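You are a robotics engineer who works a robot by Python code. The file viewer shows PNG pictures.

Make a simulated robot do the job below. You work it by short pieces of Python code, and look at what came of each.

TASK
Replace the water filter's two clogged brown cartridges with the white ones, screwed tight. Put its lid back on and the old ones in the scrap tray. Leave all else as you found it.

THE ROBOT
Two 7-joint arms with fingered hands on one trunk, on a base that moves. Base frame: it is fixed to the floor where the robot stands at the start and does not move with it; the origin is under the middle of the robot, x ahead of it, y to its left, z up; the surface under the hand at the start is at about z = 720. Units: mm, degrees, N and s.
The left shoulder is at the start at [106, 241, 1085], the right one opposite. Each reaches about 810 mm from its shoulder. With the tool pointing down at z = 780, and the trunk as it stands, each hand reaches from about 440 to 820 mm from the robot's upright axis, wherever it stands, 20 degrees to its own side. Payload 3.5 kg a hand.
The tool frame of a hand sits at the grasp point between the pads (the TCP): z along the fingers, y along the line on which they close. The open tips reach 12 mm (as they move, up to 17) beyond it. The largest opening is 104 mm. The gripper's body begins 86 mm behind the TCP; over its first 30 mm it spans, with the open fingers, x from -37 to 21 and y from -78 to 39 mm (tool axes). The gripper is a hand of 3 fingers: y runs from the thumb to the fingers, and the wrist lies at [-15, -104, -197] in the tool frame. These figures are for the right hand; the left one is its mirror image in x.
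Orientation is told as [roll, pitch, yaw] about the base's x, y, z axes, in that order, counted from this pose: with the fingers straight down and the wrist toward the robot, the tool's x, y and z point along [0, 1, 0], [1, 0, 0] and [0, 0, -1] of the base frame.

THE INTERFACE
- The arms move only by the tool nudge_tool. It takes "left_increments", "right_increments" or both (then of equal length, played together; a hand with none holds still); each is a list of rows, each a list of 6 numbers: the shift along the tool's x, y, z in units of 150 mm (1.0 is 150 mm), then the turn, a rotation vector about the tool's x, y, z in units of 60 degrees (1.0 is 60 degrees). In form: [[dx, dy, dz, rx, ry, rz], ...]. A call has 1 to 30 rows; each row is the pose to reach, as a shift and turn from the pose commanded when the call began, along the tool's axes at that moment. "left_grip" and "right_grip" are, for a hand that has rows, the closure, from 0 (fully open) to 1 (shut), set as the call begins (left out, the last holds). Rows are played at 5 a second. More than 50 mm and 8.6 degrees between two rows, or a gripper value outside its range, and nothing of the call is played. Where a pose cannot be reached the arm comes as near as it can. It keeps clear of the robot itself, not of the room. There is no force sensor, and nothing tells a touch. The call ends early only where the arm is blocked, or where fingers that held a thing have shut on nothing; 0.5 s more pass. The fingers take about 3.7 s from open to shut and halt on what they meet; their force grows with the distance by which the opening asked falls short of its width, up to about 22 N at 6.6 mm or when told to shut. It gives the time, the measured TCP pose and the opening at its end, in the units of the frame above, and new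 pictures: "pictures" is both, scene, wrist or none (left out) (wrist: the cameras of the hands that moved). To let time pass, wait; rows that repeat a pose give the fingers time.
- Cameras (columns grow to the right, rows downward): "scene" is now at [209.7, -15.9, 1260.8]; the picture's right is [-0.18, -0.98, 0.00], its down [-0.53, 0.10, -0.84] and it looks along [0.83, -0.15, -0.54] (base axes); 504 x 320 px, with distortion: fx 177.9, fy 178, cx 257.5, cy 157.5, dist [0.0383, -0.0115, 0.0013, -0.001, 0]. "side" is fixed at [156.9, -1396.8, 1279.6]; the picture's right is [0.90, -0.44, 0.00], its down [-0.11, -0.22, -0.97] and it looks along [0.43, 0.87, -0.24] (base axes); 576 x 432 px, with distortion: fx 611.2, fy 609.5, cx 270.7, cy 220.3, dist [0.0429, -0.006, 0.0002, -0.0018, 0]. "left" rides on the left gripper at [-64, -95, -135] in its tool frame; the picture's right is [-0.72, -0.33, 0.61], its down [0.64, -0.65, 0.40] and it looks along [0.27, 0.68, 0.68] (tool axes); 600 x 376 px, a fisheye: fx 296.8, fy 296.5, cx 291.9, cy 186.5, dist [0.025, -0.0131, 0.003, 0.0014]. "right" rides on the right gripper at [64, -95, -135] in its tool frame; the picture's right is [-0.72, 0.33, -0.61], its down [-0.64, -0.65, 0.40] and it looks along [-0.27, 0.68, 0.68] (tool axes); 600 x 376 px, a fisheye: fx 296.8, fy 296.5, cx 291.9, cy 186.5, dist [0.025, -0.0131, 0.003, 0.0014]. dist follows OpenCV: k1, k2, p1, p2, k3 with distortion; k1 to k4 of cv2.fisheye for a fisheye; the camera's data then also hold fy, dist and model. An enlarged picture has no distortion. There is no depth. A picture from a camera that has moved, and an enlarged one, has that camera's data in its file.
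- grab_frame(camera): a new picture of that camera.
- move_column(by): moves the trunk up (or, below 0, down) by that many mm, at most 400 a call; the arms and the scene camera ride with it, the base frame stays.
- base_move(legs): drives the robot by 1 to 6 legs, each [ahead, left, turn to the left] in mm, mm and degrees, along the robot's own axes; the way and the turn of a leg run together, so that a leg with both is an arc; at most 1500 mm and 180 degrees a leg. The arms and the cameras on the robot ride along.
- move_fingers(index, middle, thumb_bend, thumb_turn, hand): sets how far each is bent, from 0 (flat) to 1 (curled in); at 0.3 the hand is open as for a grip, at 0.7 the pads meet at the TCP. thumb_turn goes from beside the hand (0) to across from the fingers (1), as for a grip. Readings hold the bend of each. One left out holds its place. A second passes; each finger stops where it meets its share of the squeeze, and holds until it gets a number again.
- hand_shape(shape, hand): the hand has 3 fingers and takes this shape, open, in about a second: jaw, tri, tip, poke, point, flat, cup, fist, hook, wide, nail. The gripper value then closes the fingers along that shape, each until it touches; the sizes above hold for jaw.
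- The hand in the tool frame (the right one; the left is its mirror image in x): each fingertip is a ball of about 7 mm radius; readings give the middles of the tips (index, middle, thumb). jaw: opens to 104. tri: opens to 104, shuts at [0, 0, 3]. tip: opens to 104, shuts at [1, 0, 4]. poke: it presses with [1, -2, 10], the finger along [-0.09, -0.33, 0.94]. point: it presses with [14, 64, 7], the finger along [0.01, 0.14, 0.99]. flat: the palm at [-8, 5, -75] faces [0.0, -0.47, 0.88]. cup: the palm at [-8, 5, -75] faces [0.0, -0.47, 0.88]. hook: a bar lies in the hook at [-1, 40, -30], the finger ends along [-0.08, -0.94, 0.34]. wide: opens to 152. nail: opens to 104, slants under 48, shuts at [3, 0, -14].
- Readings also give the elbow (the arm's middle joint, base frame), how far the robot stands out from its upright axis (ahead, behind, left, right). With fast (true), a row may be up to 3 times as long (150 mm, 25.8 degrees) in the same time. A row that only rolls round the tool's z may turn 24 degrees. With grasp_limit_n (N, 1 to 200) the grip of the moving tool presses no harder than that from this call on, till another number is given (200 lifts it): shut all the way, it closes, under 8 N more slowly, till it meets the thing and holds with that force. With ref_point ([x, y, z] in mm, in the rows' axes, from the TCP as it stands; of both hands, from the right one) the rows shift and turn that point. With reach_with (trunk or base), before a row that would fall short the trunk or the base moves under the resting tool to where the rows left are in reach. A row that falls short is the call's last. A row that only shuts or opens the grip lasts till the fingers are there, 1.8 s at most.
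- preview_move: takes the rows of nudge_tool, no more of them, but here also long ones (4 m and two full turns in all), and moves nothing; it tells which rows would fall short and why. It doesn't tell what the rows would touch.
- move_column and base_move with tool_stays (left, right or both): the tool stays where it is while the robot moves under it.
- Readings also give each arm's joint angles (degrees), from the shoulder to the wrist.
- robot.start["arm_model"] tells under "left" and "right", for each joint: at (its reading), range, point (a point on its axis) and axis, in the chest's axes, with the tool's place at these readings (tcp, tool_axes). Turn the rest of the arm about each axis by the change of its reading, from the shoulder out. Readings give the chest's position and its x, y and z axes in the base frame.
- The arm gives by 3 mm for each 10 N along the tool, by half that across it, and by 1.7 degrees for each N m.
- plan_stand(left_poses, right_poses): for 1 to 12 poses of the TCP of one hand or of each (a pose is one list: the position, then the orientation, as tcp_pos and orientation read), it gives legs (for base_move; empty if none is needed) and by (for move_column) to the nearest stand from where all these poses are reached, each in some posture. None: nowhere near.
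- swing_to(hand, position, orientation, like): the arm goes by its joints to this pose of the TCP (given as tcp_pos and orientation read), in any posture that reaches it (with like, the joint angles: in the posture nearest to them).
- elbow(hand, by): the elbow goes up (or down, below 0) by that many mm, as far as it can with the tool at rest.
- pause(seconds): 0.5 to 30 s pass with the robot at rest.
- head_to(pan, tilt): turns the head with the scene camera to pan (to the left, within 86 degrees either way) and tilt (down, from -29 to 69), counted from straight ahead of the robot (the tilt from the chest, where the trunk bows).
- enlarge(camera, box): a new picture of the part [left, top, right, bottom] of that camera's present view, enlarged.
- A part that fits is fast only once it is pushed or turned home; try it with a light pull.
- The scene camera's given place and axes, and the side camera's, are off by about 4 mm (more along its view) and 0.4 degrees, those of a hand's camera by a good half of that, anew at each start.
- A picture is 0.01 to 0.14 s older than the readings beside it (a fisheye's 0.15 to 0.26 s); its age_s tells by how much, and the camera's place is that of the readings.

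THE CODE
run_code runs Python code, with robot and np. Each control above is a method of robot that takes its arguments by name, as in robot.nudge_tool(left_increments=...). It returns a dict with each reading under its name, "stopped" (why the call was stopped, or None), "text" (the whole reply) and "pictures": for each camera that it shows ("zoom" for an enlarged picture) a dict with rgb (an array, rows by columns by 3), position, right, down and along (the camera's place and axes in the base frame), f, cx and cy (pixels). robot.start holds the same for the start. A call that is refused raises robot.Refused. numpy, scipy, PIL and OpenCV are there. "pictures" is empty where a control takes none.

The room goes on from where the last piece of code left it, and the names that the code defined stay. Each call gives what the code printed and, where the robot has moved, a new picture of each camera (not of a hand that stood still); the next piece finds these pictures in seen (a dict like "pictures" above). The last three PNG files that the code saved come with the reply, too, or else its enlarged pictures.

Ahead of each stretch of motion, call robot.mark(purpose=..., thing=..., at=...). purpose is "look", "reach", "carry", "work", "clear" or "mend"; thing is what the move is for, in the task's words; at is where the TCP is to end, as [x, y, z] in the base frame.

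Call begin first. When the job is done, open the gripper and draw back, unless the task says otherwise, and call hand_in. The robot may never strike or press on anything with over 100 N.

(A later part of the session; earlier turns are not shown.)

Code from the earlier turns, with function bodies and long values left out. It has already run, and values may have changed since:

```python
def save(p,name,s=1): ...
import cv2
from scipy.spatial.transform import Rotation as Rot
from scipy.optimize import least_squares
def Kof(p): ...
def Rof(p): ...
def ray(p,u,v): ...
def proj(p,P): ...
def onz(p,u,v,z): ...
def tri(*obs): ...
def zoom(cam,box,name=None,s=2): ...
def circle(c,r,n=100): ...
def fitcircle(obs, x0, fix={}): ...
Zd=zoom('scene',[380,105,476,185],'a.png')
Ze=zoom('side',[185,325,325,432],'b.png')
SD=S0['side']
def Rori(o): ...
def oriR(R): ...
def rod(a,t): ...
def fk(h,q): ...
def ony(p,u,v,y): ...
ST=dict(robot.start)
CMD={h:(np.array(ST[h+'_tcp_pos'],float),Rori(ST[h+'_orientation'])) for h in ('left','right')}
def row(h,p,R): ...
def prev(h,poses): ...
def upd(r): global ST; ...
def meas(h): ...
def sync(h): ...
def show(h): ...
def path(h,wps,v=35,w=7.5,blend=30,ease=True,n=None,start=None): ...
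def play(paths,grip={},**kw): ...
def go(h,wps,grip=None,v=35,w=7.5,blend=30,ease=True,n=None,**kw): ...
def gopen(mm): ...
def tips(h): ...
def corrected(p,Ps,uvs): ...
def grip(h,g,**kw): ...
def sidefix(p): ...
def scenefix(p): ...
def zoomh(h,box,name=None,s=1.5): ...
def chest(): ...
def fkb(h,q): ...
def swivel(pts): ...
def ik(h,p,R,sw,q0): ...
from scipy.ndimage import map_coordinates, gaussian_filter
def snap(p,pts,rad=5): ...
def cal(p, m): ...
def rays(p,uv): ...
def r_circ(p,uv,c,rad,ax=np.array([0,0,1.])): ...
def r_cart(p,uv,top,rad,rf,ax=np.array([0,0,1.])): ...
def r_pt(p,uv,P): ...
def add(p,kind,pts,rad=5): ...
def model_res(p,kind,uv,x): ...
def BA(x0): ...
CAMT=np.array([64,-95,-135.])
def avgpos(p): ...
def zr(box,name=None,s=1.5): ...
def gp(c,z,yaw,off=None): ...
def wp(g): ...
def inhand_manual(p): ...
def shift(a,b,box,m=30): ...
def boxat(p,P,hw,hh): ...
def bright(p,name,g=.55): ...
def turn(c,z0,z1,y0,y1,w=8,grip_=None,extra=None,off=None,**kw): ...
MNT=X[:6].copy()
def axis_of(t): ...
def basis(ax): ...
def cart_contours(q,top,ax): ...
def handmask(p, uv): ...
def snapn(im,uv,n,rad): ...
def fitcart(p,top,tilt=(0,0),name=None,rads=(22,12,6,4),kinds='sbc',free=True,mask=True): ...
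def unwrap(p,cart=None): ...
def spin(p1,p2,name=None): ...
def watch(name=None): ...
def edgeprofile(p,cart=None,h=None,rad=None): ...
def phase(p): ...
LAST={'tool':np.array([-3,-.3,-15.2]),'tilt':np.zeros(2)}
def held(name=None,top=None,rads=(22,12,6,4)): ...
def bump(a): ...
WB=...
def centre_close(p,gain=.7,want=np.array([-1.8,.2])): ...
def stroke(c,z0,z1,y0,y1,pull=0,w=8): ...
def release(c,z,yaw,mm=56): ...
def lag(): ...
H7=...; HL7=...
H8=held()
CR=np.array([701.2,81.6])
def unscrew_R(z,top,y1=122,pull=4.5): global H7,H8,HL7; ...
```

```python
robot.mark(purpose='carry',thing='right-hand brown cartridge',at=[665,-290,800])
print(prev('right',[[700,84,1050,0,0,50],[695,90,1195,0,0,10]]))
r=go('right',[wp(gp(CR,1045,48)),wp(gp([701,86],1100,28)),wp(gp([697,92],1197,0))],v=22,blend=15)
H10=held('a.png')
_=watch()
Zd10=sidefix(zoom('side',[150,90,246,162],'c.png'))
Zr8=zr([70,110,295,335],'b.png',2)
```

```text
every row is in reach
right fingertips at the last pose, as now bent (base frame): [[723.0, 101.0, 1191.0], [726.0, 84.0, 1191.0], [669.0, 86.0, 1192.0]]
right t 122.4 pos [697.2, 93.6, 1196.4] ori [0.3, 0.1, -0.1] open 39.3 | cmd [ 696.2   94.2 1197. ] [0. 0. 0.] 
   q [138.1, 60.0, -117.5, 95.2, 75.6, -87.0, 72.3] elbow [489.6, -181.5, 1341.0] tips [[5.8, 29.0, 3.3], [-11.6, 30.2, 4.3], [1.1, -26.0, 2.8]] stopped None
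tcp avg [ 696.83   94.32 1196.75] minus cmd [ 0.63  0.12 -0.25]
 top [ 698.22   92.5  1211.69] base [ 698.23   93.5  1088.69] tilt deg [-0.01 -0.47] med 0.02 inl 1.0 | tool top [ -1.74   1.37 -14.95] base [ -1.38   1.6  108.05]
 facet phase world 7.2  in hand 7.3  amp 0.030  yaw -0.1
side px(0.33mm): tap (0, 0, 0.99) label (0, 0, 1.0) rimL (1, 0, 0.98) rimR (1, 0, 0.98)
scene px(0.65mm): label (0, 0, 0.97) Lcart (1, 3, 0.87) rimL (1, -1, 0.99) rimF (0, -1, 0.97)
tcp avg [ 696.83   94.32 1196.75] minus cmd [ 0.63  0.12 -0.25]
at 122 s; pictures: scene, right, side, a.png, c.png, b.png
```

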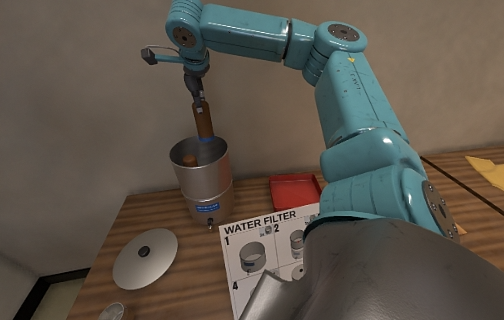

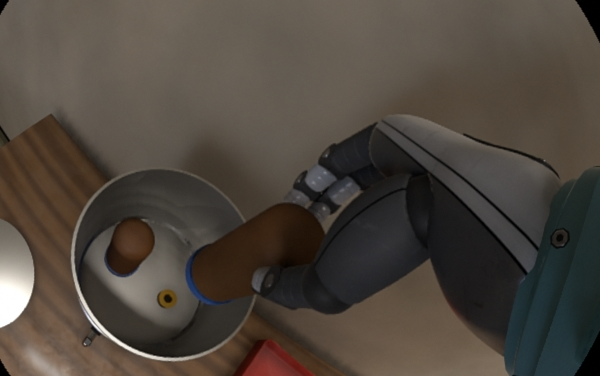

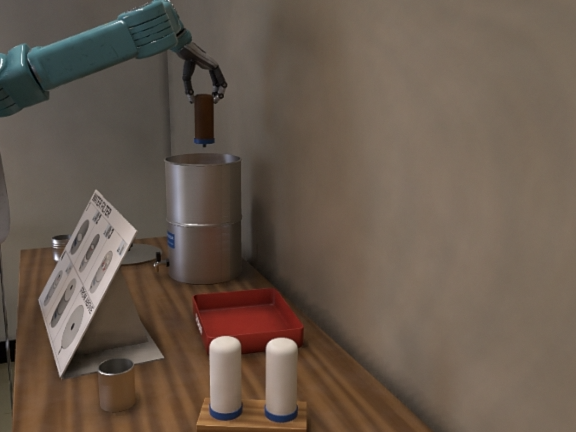

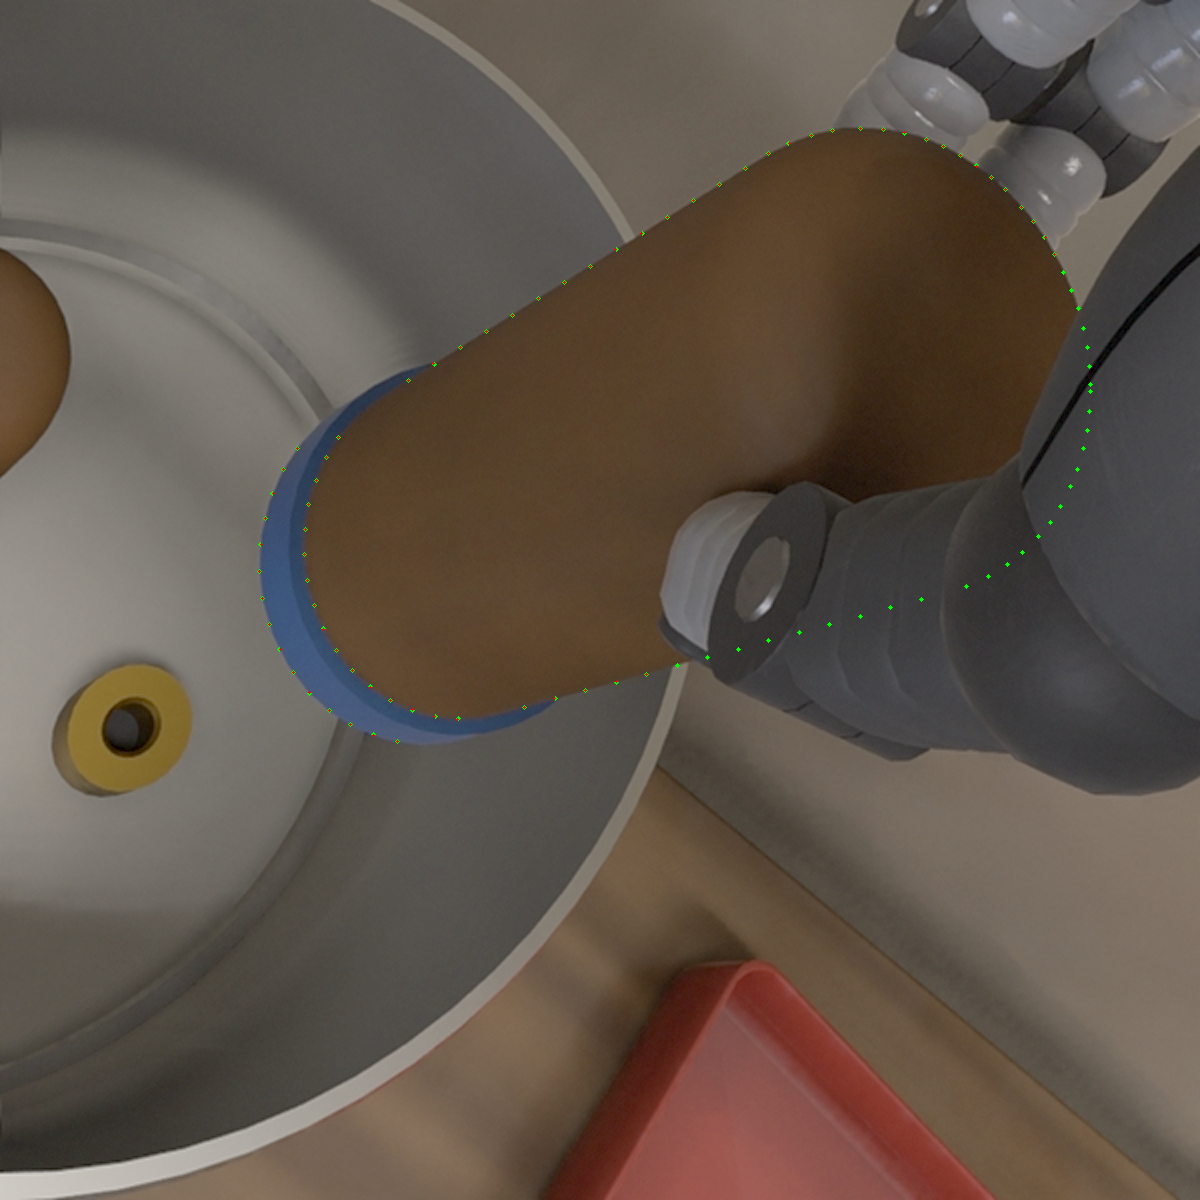

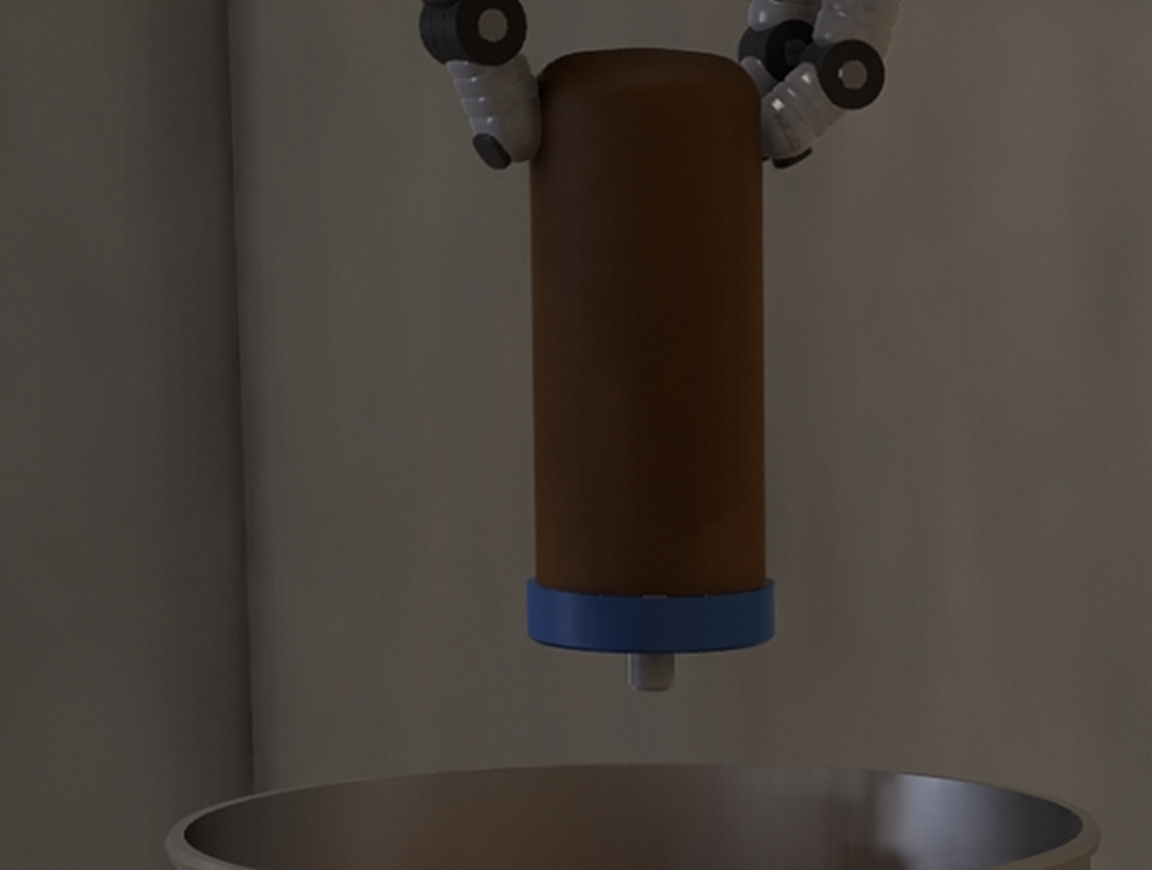

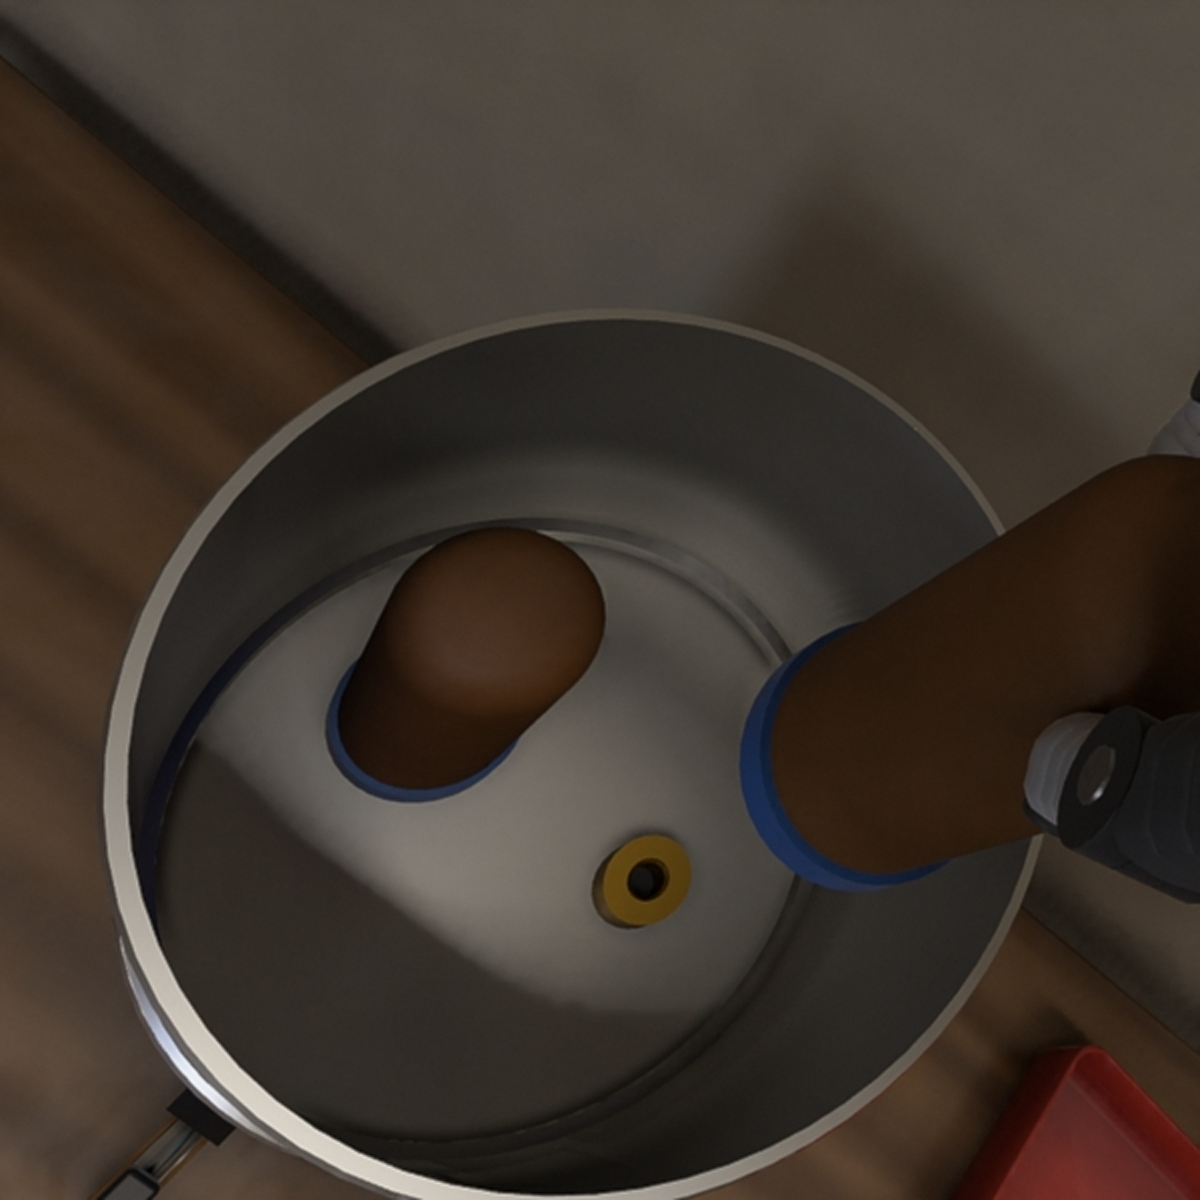

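```python
def fitring(p,c,rad,name=None,rads=(14,8,4),fixz=True,okf=None):
    q=cal(p,MNT) if 'tcp' in p else p;im=gaussian_filter(np.sqrt(p['rgb'].astype(float)+4),(1.2,1.2,0));y=np.r_[c,rad].astype(float);H,W=im.shape[:2]
    for rd in rads:
        P=circle(y[:3],y[3],73)[:-1];uv=proj(q,P);d=np.roll(uv,-1,0)-np.roll(uv,1,0);n=np.c_[-d[:,1],d[:,0]]/np.linalg.norm(d,axis=1)[:,None]
        ok=(uv[:,0]>8)&(uv[:,0]<W-8)&(uv[:,1]>8)&(uv[:,1]<H-8)
        if okf: ok&=okf(P,uv)
        e=snapn(im,uv[ok],n[ok],rd)
        s=least_squares(lambda y:np.r_[r_circ(q,e,y[:3],y[3]),(y[2]-c[2])*5 if fixz else (y[3]-rad)*5],y,loss='cauchy',f_scale=.04*rd);y=s.x
    print(' ring',y,'med',np.median(np.abs(s.fun)).round(2));return y
def boss(p,z=888.7):
    im=p['rgb'].astype(float);m=((im[...,0]>1.8*im[...,2]+8)&(im[...,1]>1.45*im[...,2]+5)&(im[...,1]>.62*im[...,0])).astype(np.uint8)
    n,lab,st,cen=cv2.connectedComponentsWithStats(m);k=1+st[1:,4].argmax();return onz(cal(p,MNT),*cen[k],z)
print(onz(cal(H10,MNT),131,727,888.7),onz(cal(Zr8,MNT),647,880,888.7))
fitring(H10,onz(cal(H10,MNT),131,727,888.7),15,rads=(5,4));fitring(H10,onz(cal(H10,MNT),131,727,888.7),6.7,rads=(4,3))
fitcart(Zr8,[709,170,1011.7]);fitring(Zr8,[705.8,126.9,1042.5],98.9,rads=(6,4))
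CARD=np.array([[419,97,992],[413,-324,992],[262,-321,730],[267,96,730.]])
uu,vv=np.meshgrid(np.linspace(0,1,40),np.linspace(0,1,25));CARDP=(CARD[0]+uu[...,None]*(CARD[1]-CARD[0])+vv[...,None]*(CARD[3]-CARD[0])).reshape(-1,3)
FILTP=np.vstack([circle([706,127,z],104,40) for z in np.linspace(730,1043,12)])
def segd(P,a,b):
    t=np.clip((P-a)@(b-a)/max((b-a)@(b-a),1e-9),0,1);return np.linalg.norm(P-a-t[:,None]*(b-a),axis=1).min()
def simulate(h,ps,q=None,load=True,every=3):
    q=np.array(ST[h+'_joint angles'] if q is None else q,float)
    for i,(p,R) in enumerate(ps):
        for it in range(25):
            a,B,pts,ax=fkb(h,q);e=np.r_[p-a,300*Rot.from_matrix(R@B.T).as_rotvec()];J=np.vstack([np.cross(ax,a-pts).T,300*ax.T])
            q=q+np.degrees(J.T@np.linalg.solve(J@J.T+25*np.eye(6),e))*.3
        cam=p+R@(CAMT*[1 if h=='right' else -1,1,1]);caps=[(pts[1],pts[3],60),(pts[3],pts[3],72),(pts[3],pts[5],50),(pts[5],pts[5],62),(pts[5],p+R@[0,-10,-80],45),(p+R@[0,-45,-30],p+R@[0,50,-30],30),(cam,cam,22)]
        if load: caps.append((p,p+R@[0,0,108],28))
        f=lambda P:min(segd(P,a,b)-r for a,b,r in caps)
        wall=min(830+.089*x[1]-x[0]-r for a,b,r in caps for x in (a,b))
        if i%every==0 or i==len(ps)-1: print(i,p.round(0),'q',q.round(0),'err %.0f'%np.linalg.norm(e),'elb',pts[3].round(0),'card %.0f filt %.0f wall %.0f'%(f(CARDP),f(FILTP),wall))
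    return q
Rt=Rori([0,65,-118])
W1=[[672,-60,1180,0,0,-22],[660,-240,1010,0,25,-70],[662,-283,830,Rt]]
ps=path('right',W1,v=42,w=8,blend=70);print(len(ps));q=simulate('right',ps)
print(robot.preview_move(right_increments=[row('right',*x) for x in ps]+[row('right',[662,-283,795],Rt)])['text'])
```

```text
[702.62  82.07 888.7 ] [702.3   82.24 888.7 ]
 ring [702.69  82.2  888.7   13.95] med 0.04
 ring [702.75  82.06 888.7    6.65] med 0.0
 top [ 709.13  170.08 1009.94] base [709.27 170.02 886.94] tilt deg [-0.06  0.03] med 0.0 inl 1.0 | tool top [ 74.8   12.5  187.19] base [ 74.1   12.85 310.18]
 ring [ 705.56  126.15 1042.5    98.41] med 0.02
20
0 [ 694.   78. 1195.] q [ 139.   62. -118.   98.   75.  -89.   74.] err 0 elb [ 489. -189. 1340.] card 239 filt 41 wall 63
3 [ 676.  -34. 1179.] q [ 147.   79. -120.  109.   67. -103.   81.] err 0 elb [ 466. -260. 1293.] card 222 filt 38 wall 72
6 [ 668. -125. 1119.] q [ 148.   95. -121.  109.   63. -110.   87.] err 0 elb [ 435. -303. 1228.] card 165 filt 111 wall 77
9 [ 662. -205. 1043.] q [ 146.  107. -122.   99.   62. -109.   92.] err 0 elb [ 400. -325. 1179.] card 115 filt 172 wall 87
12 [ 660. -249.  971.] q [ 148.  116. -124.   88.   64. -101.   97.] err 0 elb [ 370. -332. 1138.] card 81 filt 189 wall 73
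15 [ 661. -266.  901.] q [ 154.  127. -126.   77.   68.  -91.  101.] err 0 elb [ 340. -324. 1090.] card 50 filt 183 wall 73
18 [ 662. -281.  838.] q [ 161.  135. -125.   64.   71.  -82.   99.] err 0 elb [ 326. -302. 1051.] card -0 filt 190 wall 80
19 [ 662. -283.  830.] q [ 162.  136. -125.   61.   72.  -81.   99.] err 0 elb [ 326. -299. 1047.] card -7 filt 192 wall 77
every row is in reach
right fingertips at the last pose, as now bent (base frame): [[663.0, -293.0, 767.0], [648.0, -286.0, 766.0], [669.0, -271.0, 817.0]]
at 122 s; pictures: scene, side
```

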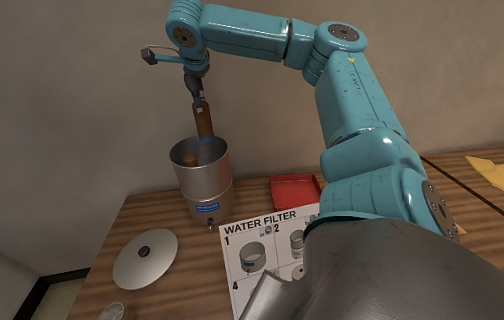

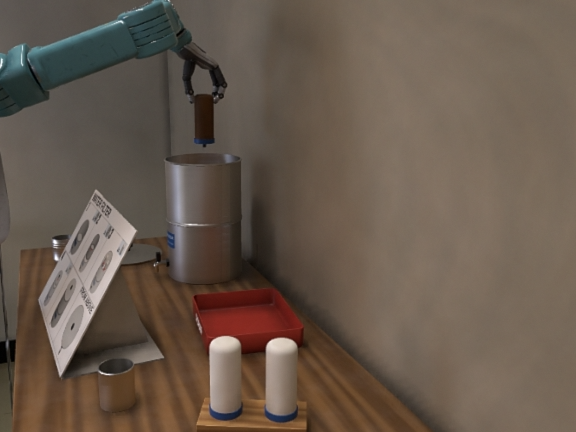

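```python
r=go('right',[[672,-60,1185,0,0,-22],[660,-245,1000,0,30,-75]],v=42,w=8,blend=70)
print(swivel(fkb('right',ST['right_joint angles'])[2]))
ps=path('right',[[662,-283,795,Rt]],v=42,w=8);q=simulate('right',ps)
for sw in (110,130):
    q0,e,pts=ik('right',*CMD['right'],sw,ST['right_joint angles']);print(sw,q0,pts[3]);simulate('right',ps,q0,every=5)
H11=held('a.png',top=None) if False else None
```

```text
right t 125.6 pos [660.7, -244.4, 1000.3] ori [0.0, 30.0, -74.8] open 39.3 | cmd [ 660. -245. 1000.] [  0.  30. -75.] 
   q [133.0, 108.8, -115.8, 87.9, 71.3, -100.2, 96.6] elbow [385.2, -336.5, 1183.9] tips [[5.8, 29.0, 3.3], [-11.6, 30.2, 4.3], [1.1, -26.0, 2.8]] stopped None
75.21341440062132
0 [ 660. -247.  989.] q [ 133.  110. -117.   87.   72.  -98.   98.] err 0 elb [ 378. -340. 1179.] card 119 filt 191 wall 70
3 [ 661. -262.  910.] q [ 139.  119. -128.   78.   78.  -83.  102.] err 0 elb [ 350. -343. 1140.] card 90 filt 183 wall 68
6 [ 662. -277.  825.] q [ 152.  128. -137.   62.   85.  -71.   99.] err 0 elb [ 334. -324. 1086.] card 22 filt 187 wall 84
8 [ 662. -283.  795.] q [ 158.  131. -139.   53.   87.  -69.   95.] err 0 elb [ 336. -309. 1066.] card -5 filt 192 wall 77
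110 [ 54.98 108.17 -66.99  87.88  95.66 -75.46  99.55] [ 387.86 -335.17 1291.81]
0 [ 660. -247.  989.] q [ 55. 108. -70.  87.  98. -72. 100.] err 0 elb [ 387. -336. 1290.] card 215 filt 191 wall 70
5 [ 661. -272.  853.] q [  64.   99. -113.   69.  149.  -41.   82.] err 0 elb [ 407. -327. 1240.] card 129 filt 183 wall 77
8 [ 662. -283.  795.] q [  57.   84. -136.   53.  211.  -45.   50.] err 0 elb [ 443. -289. 1190.] card 86 filt 192 wall 77
130 [ 23.45 115.13 -52.48  87.87 110.95 -61.5   96.01] [ 401.17 -306.79 1345.97]
0 [ 660. -247.  989.] q [ 25. 114. -55.  87. 113. -59.  96.] err 0 elb [ 402. -309. 1340.] card 215 filt 191 wall 70
5 [ 661. -272.  853.] q [ 39.  98. -94.  69. 160. -39.  76.] err 0 elb [ 419. -318. 1250.] card 134 filt 183 wall 77
8 [ 662. -283.  795.] q [  35.   85. -108.   53.  204.  -44.   54.] err 0 elb [ 436. -296. 1188.] card 83 filt 192 wall 77
at 126 s; pictures: scene, right, side
```

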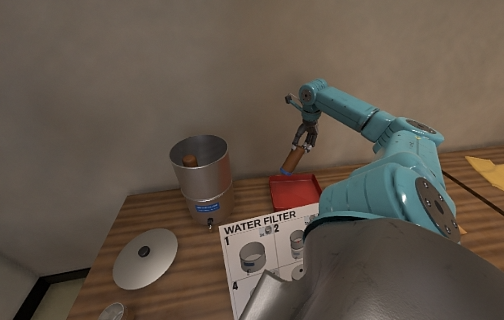

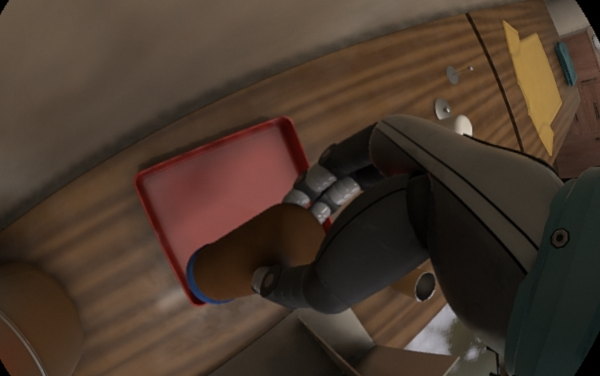

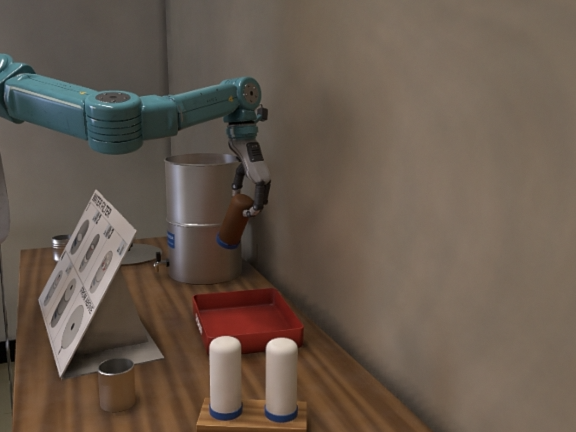

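```python
F=seen['right'];F=dict(F);F['tcp']=meas('right');Fq=cal(F,MNT)
print([onz(Fq,*uv,769).round(0) for uv in [(135,174),(288,115),(197,307)]])
q0,e,pts=ik('right',*CMD['right'],90,ST['right_joint angles']);print(q0,pts[3]);simulate('right',ps,q0,every=4)
r=upd(robot.elbow(hand='right',by=45));show('right')
r=go('right',[[662,-283,850,Rt]],v=36,w=8)
q=simulate('right',path('right',[[662,-283,795,Rt]]),every=9)
H11=held('a.png')
Zd11=sidefix(zoom('side',[170,225,340,352],'c.png'))
```

```text
[array([ 774., -177.,  769.]), array([ 726., -400.,  769.]), array([ 584., -136.,  769.])]
[100.91 106.05 -96.14  87.88  81.73 -89.8   99.22] [ 381.91 -344.49 1230.21]
0 [ 660. -247.  989.] q [101. 107. -98.  87.  83. -87. 100.] err 0 elb [ 379. -346. 1229.] card 168 filt 191 wall 70
4 [ 661. -267.  882.] q [ 108.  109. -127.   74.  107.  -58.  100.] err 0 elb [ 367. -351. 1206.] card 126 filt 182 wall 72
8 [ 662. -283.  795.] q [ 143.  115. -165.   53.  128.  -51.   88.] err 0 elb [ 363. -333. 1132.] card 42 filt 192 wall 77
right t 126.8 pos [660.7, -244.1, 1000.4] ori [0.0, 30.0, -74.9] open 39.3 | cmd [ 660. -245. 1000.] [  0.  30. -75.] 
   q [107.2, 106.2, -100.4, 88.0, 79.9, -91.6, 98.9] elbow [381.9, -342.7, 1222.9] tips [[5.8, 29.0, 3.3], [-11.6, 30.2, 4.3], [1.1, -26.0, 2.8]] stopped None
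right t 129.1 pos [661.0, -285.4, 850.6] ori [0.2, 65.0, -118.1] open 39.2 | cmd [ 662. -283.  850.] [   0.   65. -118.] 
   q [127.5, 117.4, -141.7, 64.7, 117.4, -55.1, 98.8] elbow [338.4, -352.3, 1152.9] tips [[5.8, 29.0, 3.3], [-11.6, 30.2, 4.3], [0.0, -25.6, 2.5]] stopped None
0 [ 662. -283.  840.] q [ 131.  117. -145.   63.  118.  -55.   97.] err 0 elb [ 342. -350. 1148.] card 64 filt 192 wall 77
3 [ 662. -283.  795.] q [ 146.  119. -159.   52.  118.  -55.   91.] err 0 elb [ 354. -330. 1116.] card 31 filt 192 wall 77
tcp avg [ 661.89 -284.34  851.03] minus cmd [-0.11 -1.34  1.03]
 top [ 653.46 -302.86  862.06] base [ 655.38 -284.95  740.38] tilt deg [-0.9  -8.43] med 0.1 inl 0.97 | tool top [  1.37  -1.42 -23.06] base [ -5.6  101.8   43.48]
 facet phase world 4.8  in hand 2.9  amp 0.089  yaw -118.1
at 129 s; pictures: scene, right, side, a.png, c.png
```

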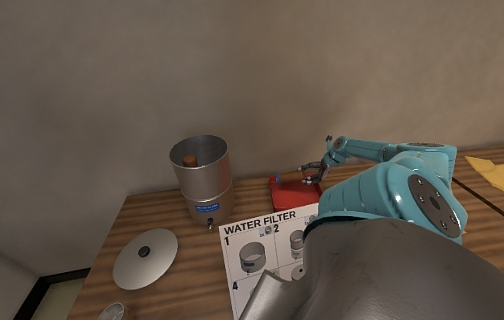

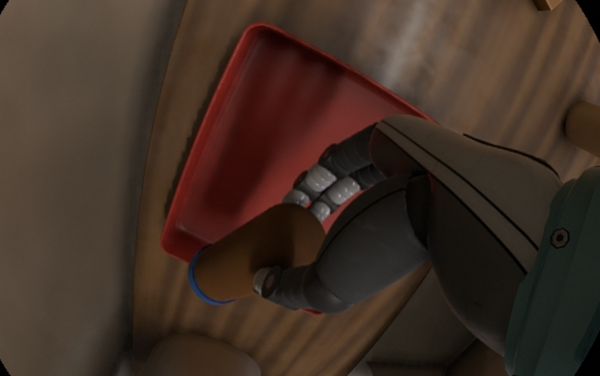

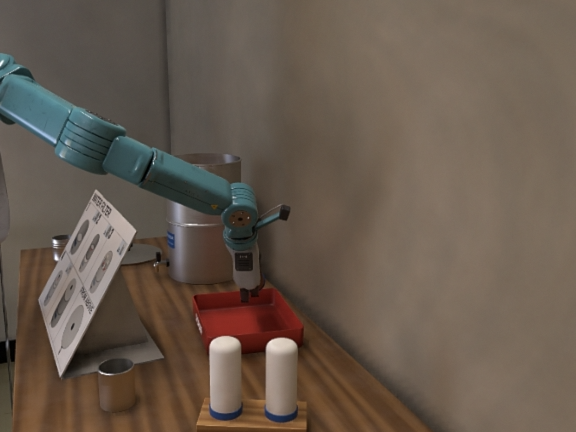

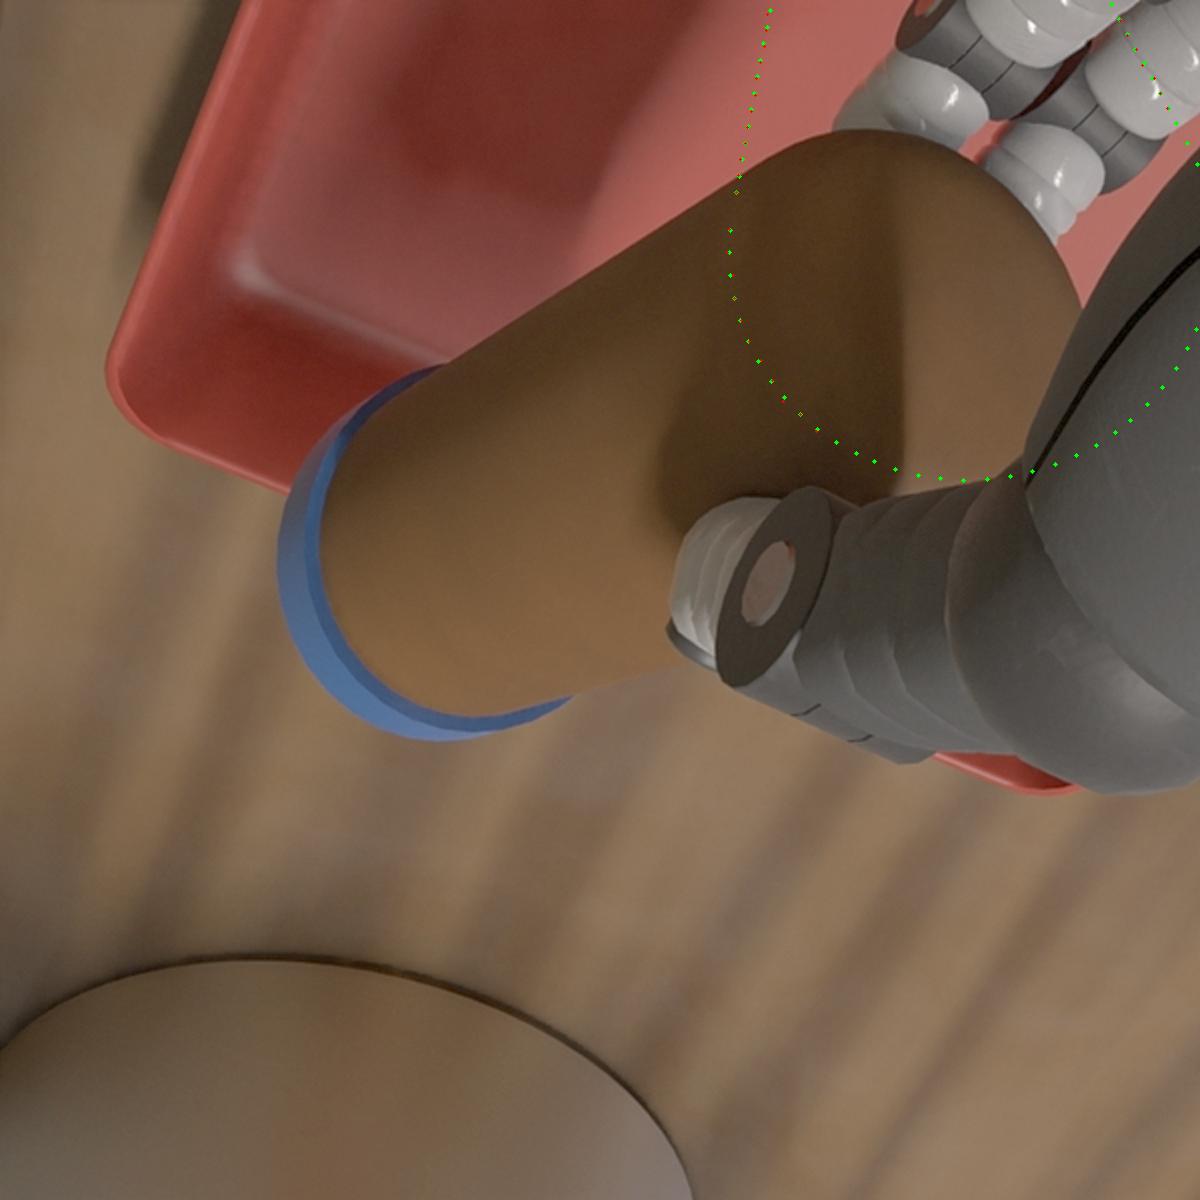

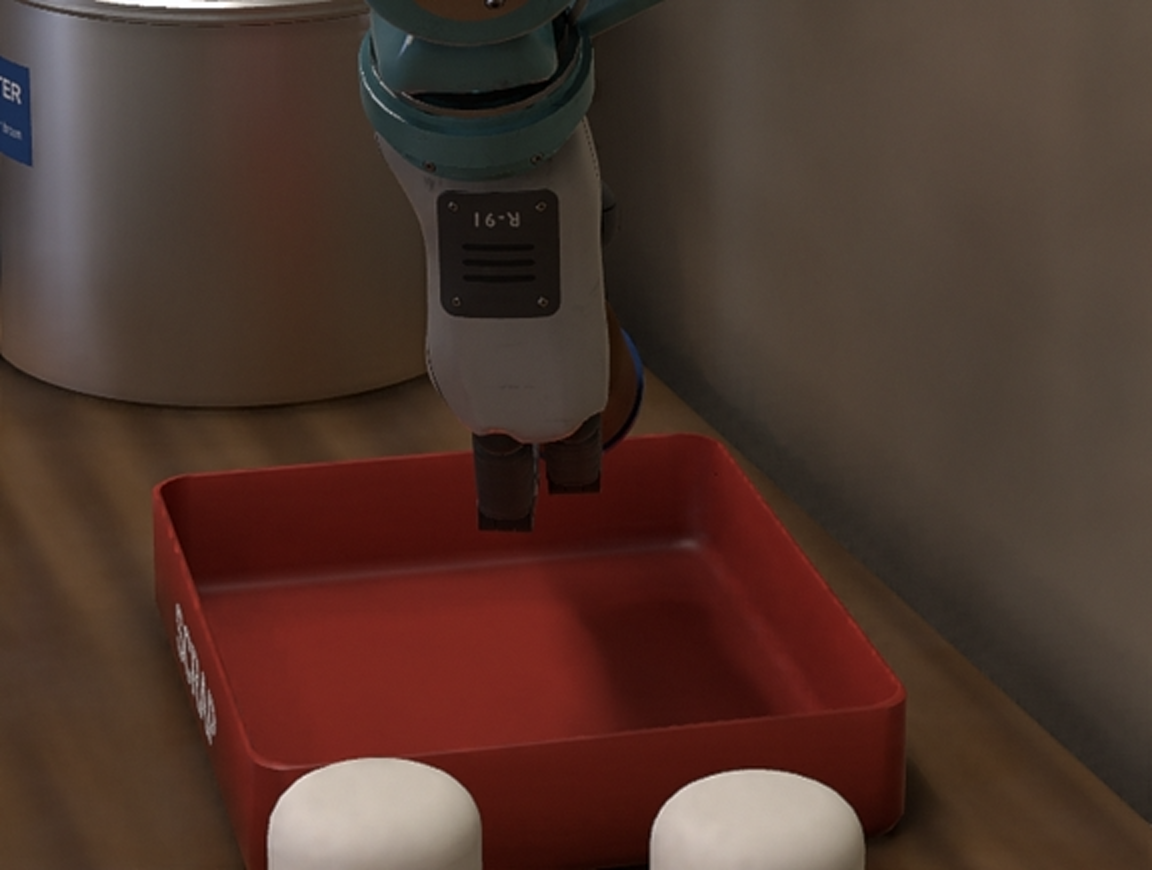

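```python
LAST['tool']=np.array([-2,.5,-14.5])
r=go('right',[[662,-290,798,Rt]],v=18)
robot.mark(purpose='clear',thing='right-hand brown cartridge',at=[645,-325,850])
r=grip('right',gopen(98))
Zd11=sidefix(zoom('side',[170,225,340,352],'c.png'))
Zs12=zoom('scene',[255,150,365,220],'b.png')
```

```text
right t 130.5 pos [661.6, -291.4, 798.4] ori [0.1, 65.0, -118.1] open 39.2 | cmd [ 662. -290.  798.] [   0.   65. -118.] 
   q [152.0, 125.6, -146.7, 51.8, 99.9, -63.4, 93.3] elbow [342.7, -320.0, 1085.3] tips [[5.8, 29.0, 3.3], [-11.6, 30.2, 4.3], [0.0, -25.6, 2.5]] stopped None
right t 132.4 pos [661.1, -290.7, 798.5] ori [0.2, 65.1, -118.0] open 96.6 | cmd [ 662. -290.  798.] [   0.   65. -118.] 
   q [152.0, 125.6, -146.6, 51.8, 100.1, -63.4, 93.1] elbow [341.4, -321.7, 1087.3] tips [[6.1, 57.1, 2.0], [-10.7, 58.5, 3.6], [0.8, -56.6, 1.8]] stopped None
at 132 s; pictures: scene, right, side, c.png, b.png
```

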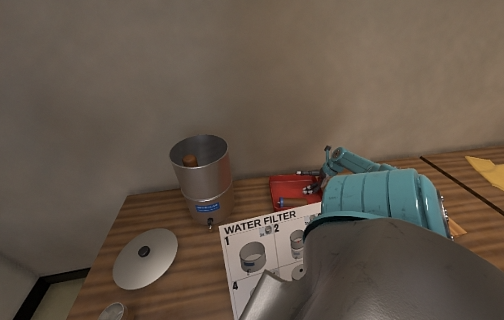

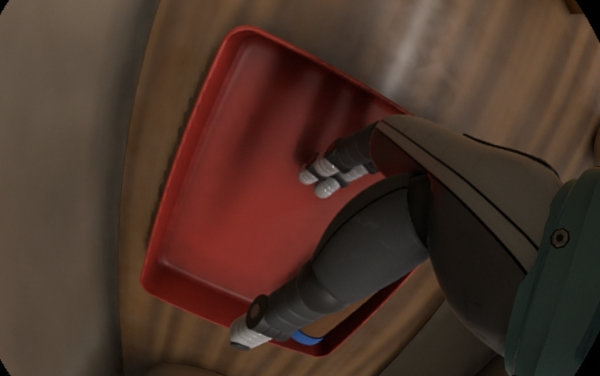

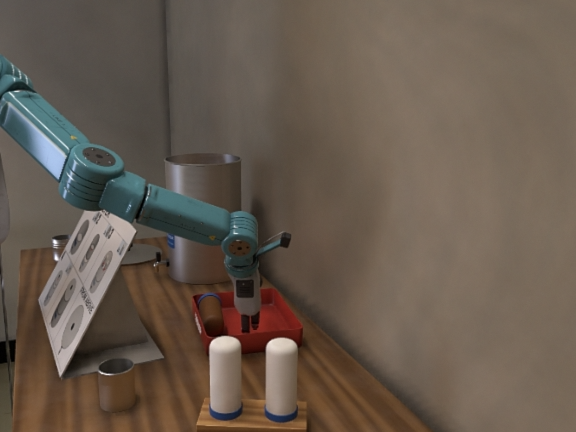

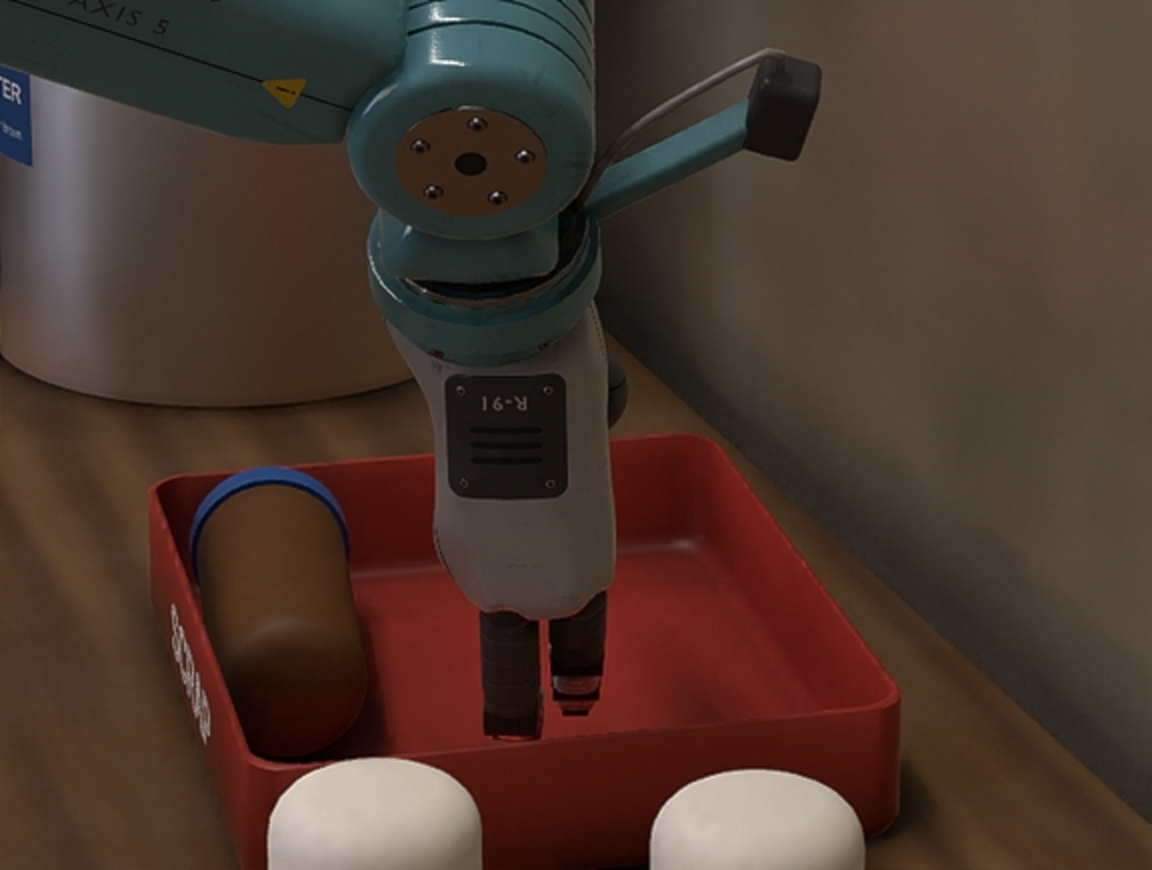

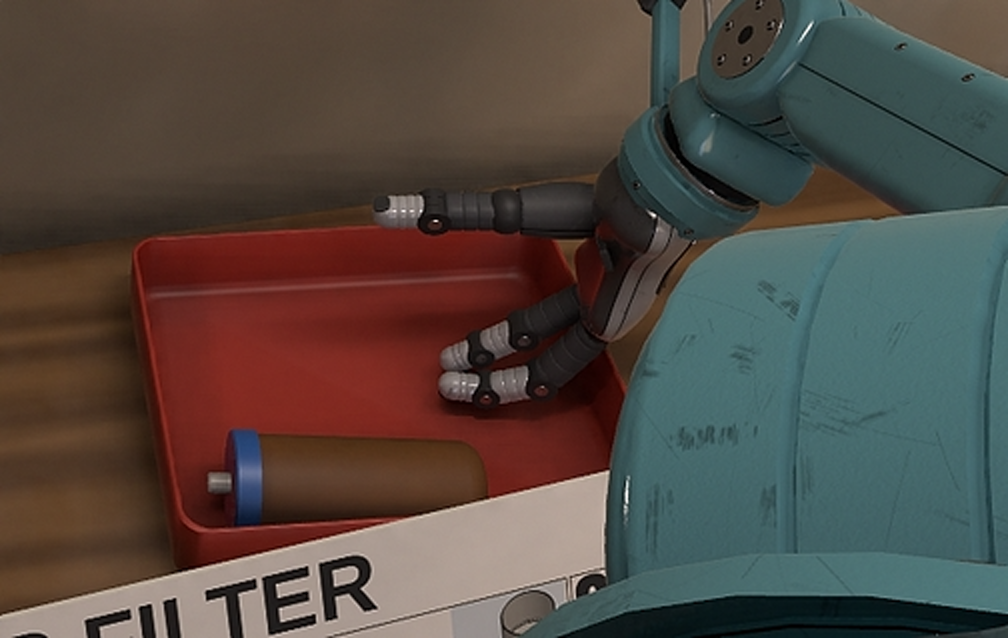

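```python
WN=tri((scenefix(Zd),560,287),(sidefix(Ze),333,135));WF=tri((scenefix(Zd),498,143),(sidefix(Ze),795,148));print(WN,WF)
print('card',shift(SD,seen['side'],(40,270,110,380),8))
Wp=[[655,-300,885,0,58,-110],[600,-480,945,0,22,-75],[556,-623,910,0,0,-55]]
ps=path('right',Wp,v=40,w=8,blend=60);simulate('right',[CMD['right']]+ps,load=False)
print(robot.preview_move(right_increments=[row('right',*x) for x in ps]+[row('right',[556,-623,850],Rori([0,0,-55]))])['text'])
```

```text
(array([ 477.94, -586.  ,  865.47]), [0.2, 0.2]) (array([ 554.58, -628.19,  864.88]), [0.0, 0.0])
card (0, 0, 0.98)
0 [ 662. -290.  798.] q [ 152.  126. -147.   52.  100.  -63.   94.] err 0 elb [ 341. -324. 1088.] card 15 filt 293 wall 93
3 [ 653. -307.  877.] q [ 133.  120. -130.   64.   98.  -72.   98.] err 0 elb [ 336. -352. 1142.] card 84 filt 305 wall 82
6 [ 628. -387.  914.] q [ 119.  118. -116.   64.   87.  -78.   83.] err 0 elb [ 334. -364. 1180.] card 133 filt 372 wall 88
9 [ 601. -476.  938.] q [ 108.  120. -107.   63.   75.  -75.   66.] err 0 elb [ 319. -373. 1201.] card 161 filt 407 wall 116
12 [ 568. -583.  920.] q [ 109.  128. -111.   60.   66.  -53.   46.] err 0 elb [ 276. -382. 1190.] card 160 filt 407 wall 150
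14 [ 556. -623.  910.] q [ 112.  130. -113.   54.   67.  -43.   35.] err 0 elb [ 269. -381. 1177.] card 158 filt 407 wall 156
every row is in reach
right fingertips at the last pose, as now bent (base frame): [[594.0, -666.0, 847.0], [580.0, -677.0, 846.0], [523.0, -576.0, 848.0]]
at 132 s; pictures: scene, side
```

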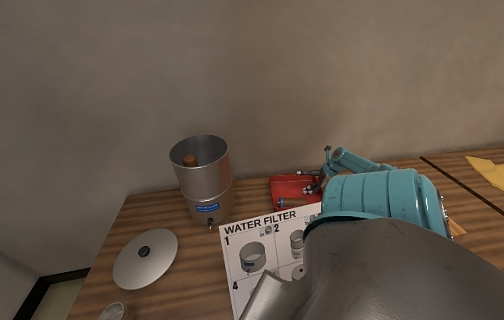

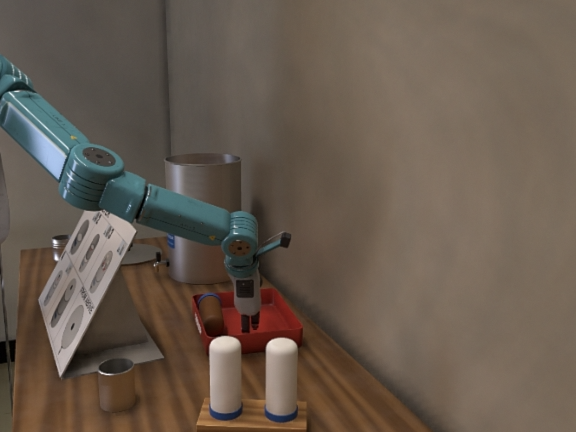

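```python
robot.mark(purpose='reach',thing='first white cartridge',at=[555,-626,852])
Wp[-1]=wp(gp([555,-627],908,-55))
r=go('right',Wp,v=40,w=8,blend=60,grip=gopen(66))
Zw1=zr([130,185,320,375],None,2);fitcart(Zw1,[555,-627,866],name='a.png',rads=(35,22,12,6,4))
print('card',shift(SD,robot.grab_frame(camera='side')['pictures']['side'],(40,200,130,380),8))
```

```text
right t 135.9 pos [552.7, -624.6, 913.0] ori [0.0, -0.1, -54.8] open 64.8 | cmd [ 556.34 -625.08  908.  ] [ -0.   0. -55.] 
   q [112.5, 130.0, -112.3, 53.0, 67.2, -43.0, 32.9] elbow [270.8, -382.2, 1177.4] tips [[5.8, 39.9, 4.0], [-10.6, 39.9, 4.9], [0.2, -40.6, 3.8]] stopped None
tcp avg [ 552.95 -625.01  912.38] minus cmd [-3.39  0.08  4.38]
 top [ 556.78 -626.78  868.85] base [ 557.1  -627.78  745.85] tilt deg [-0.15  0.46] med 0.05 inl 0.99 | tool top [ 2.11  3.59 43.54] base [  1.79   4.37 166.54]
card (0, 0, 0.97)
at 136 s; pictures: scene, right, side, a.png
```

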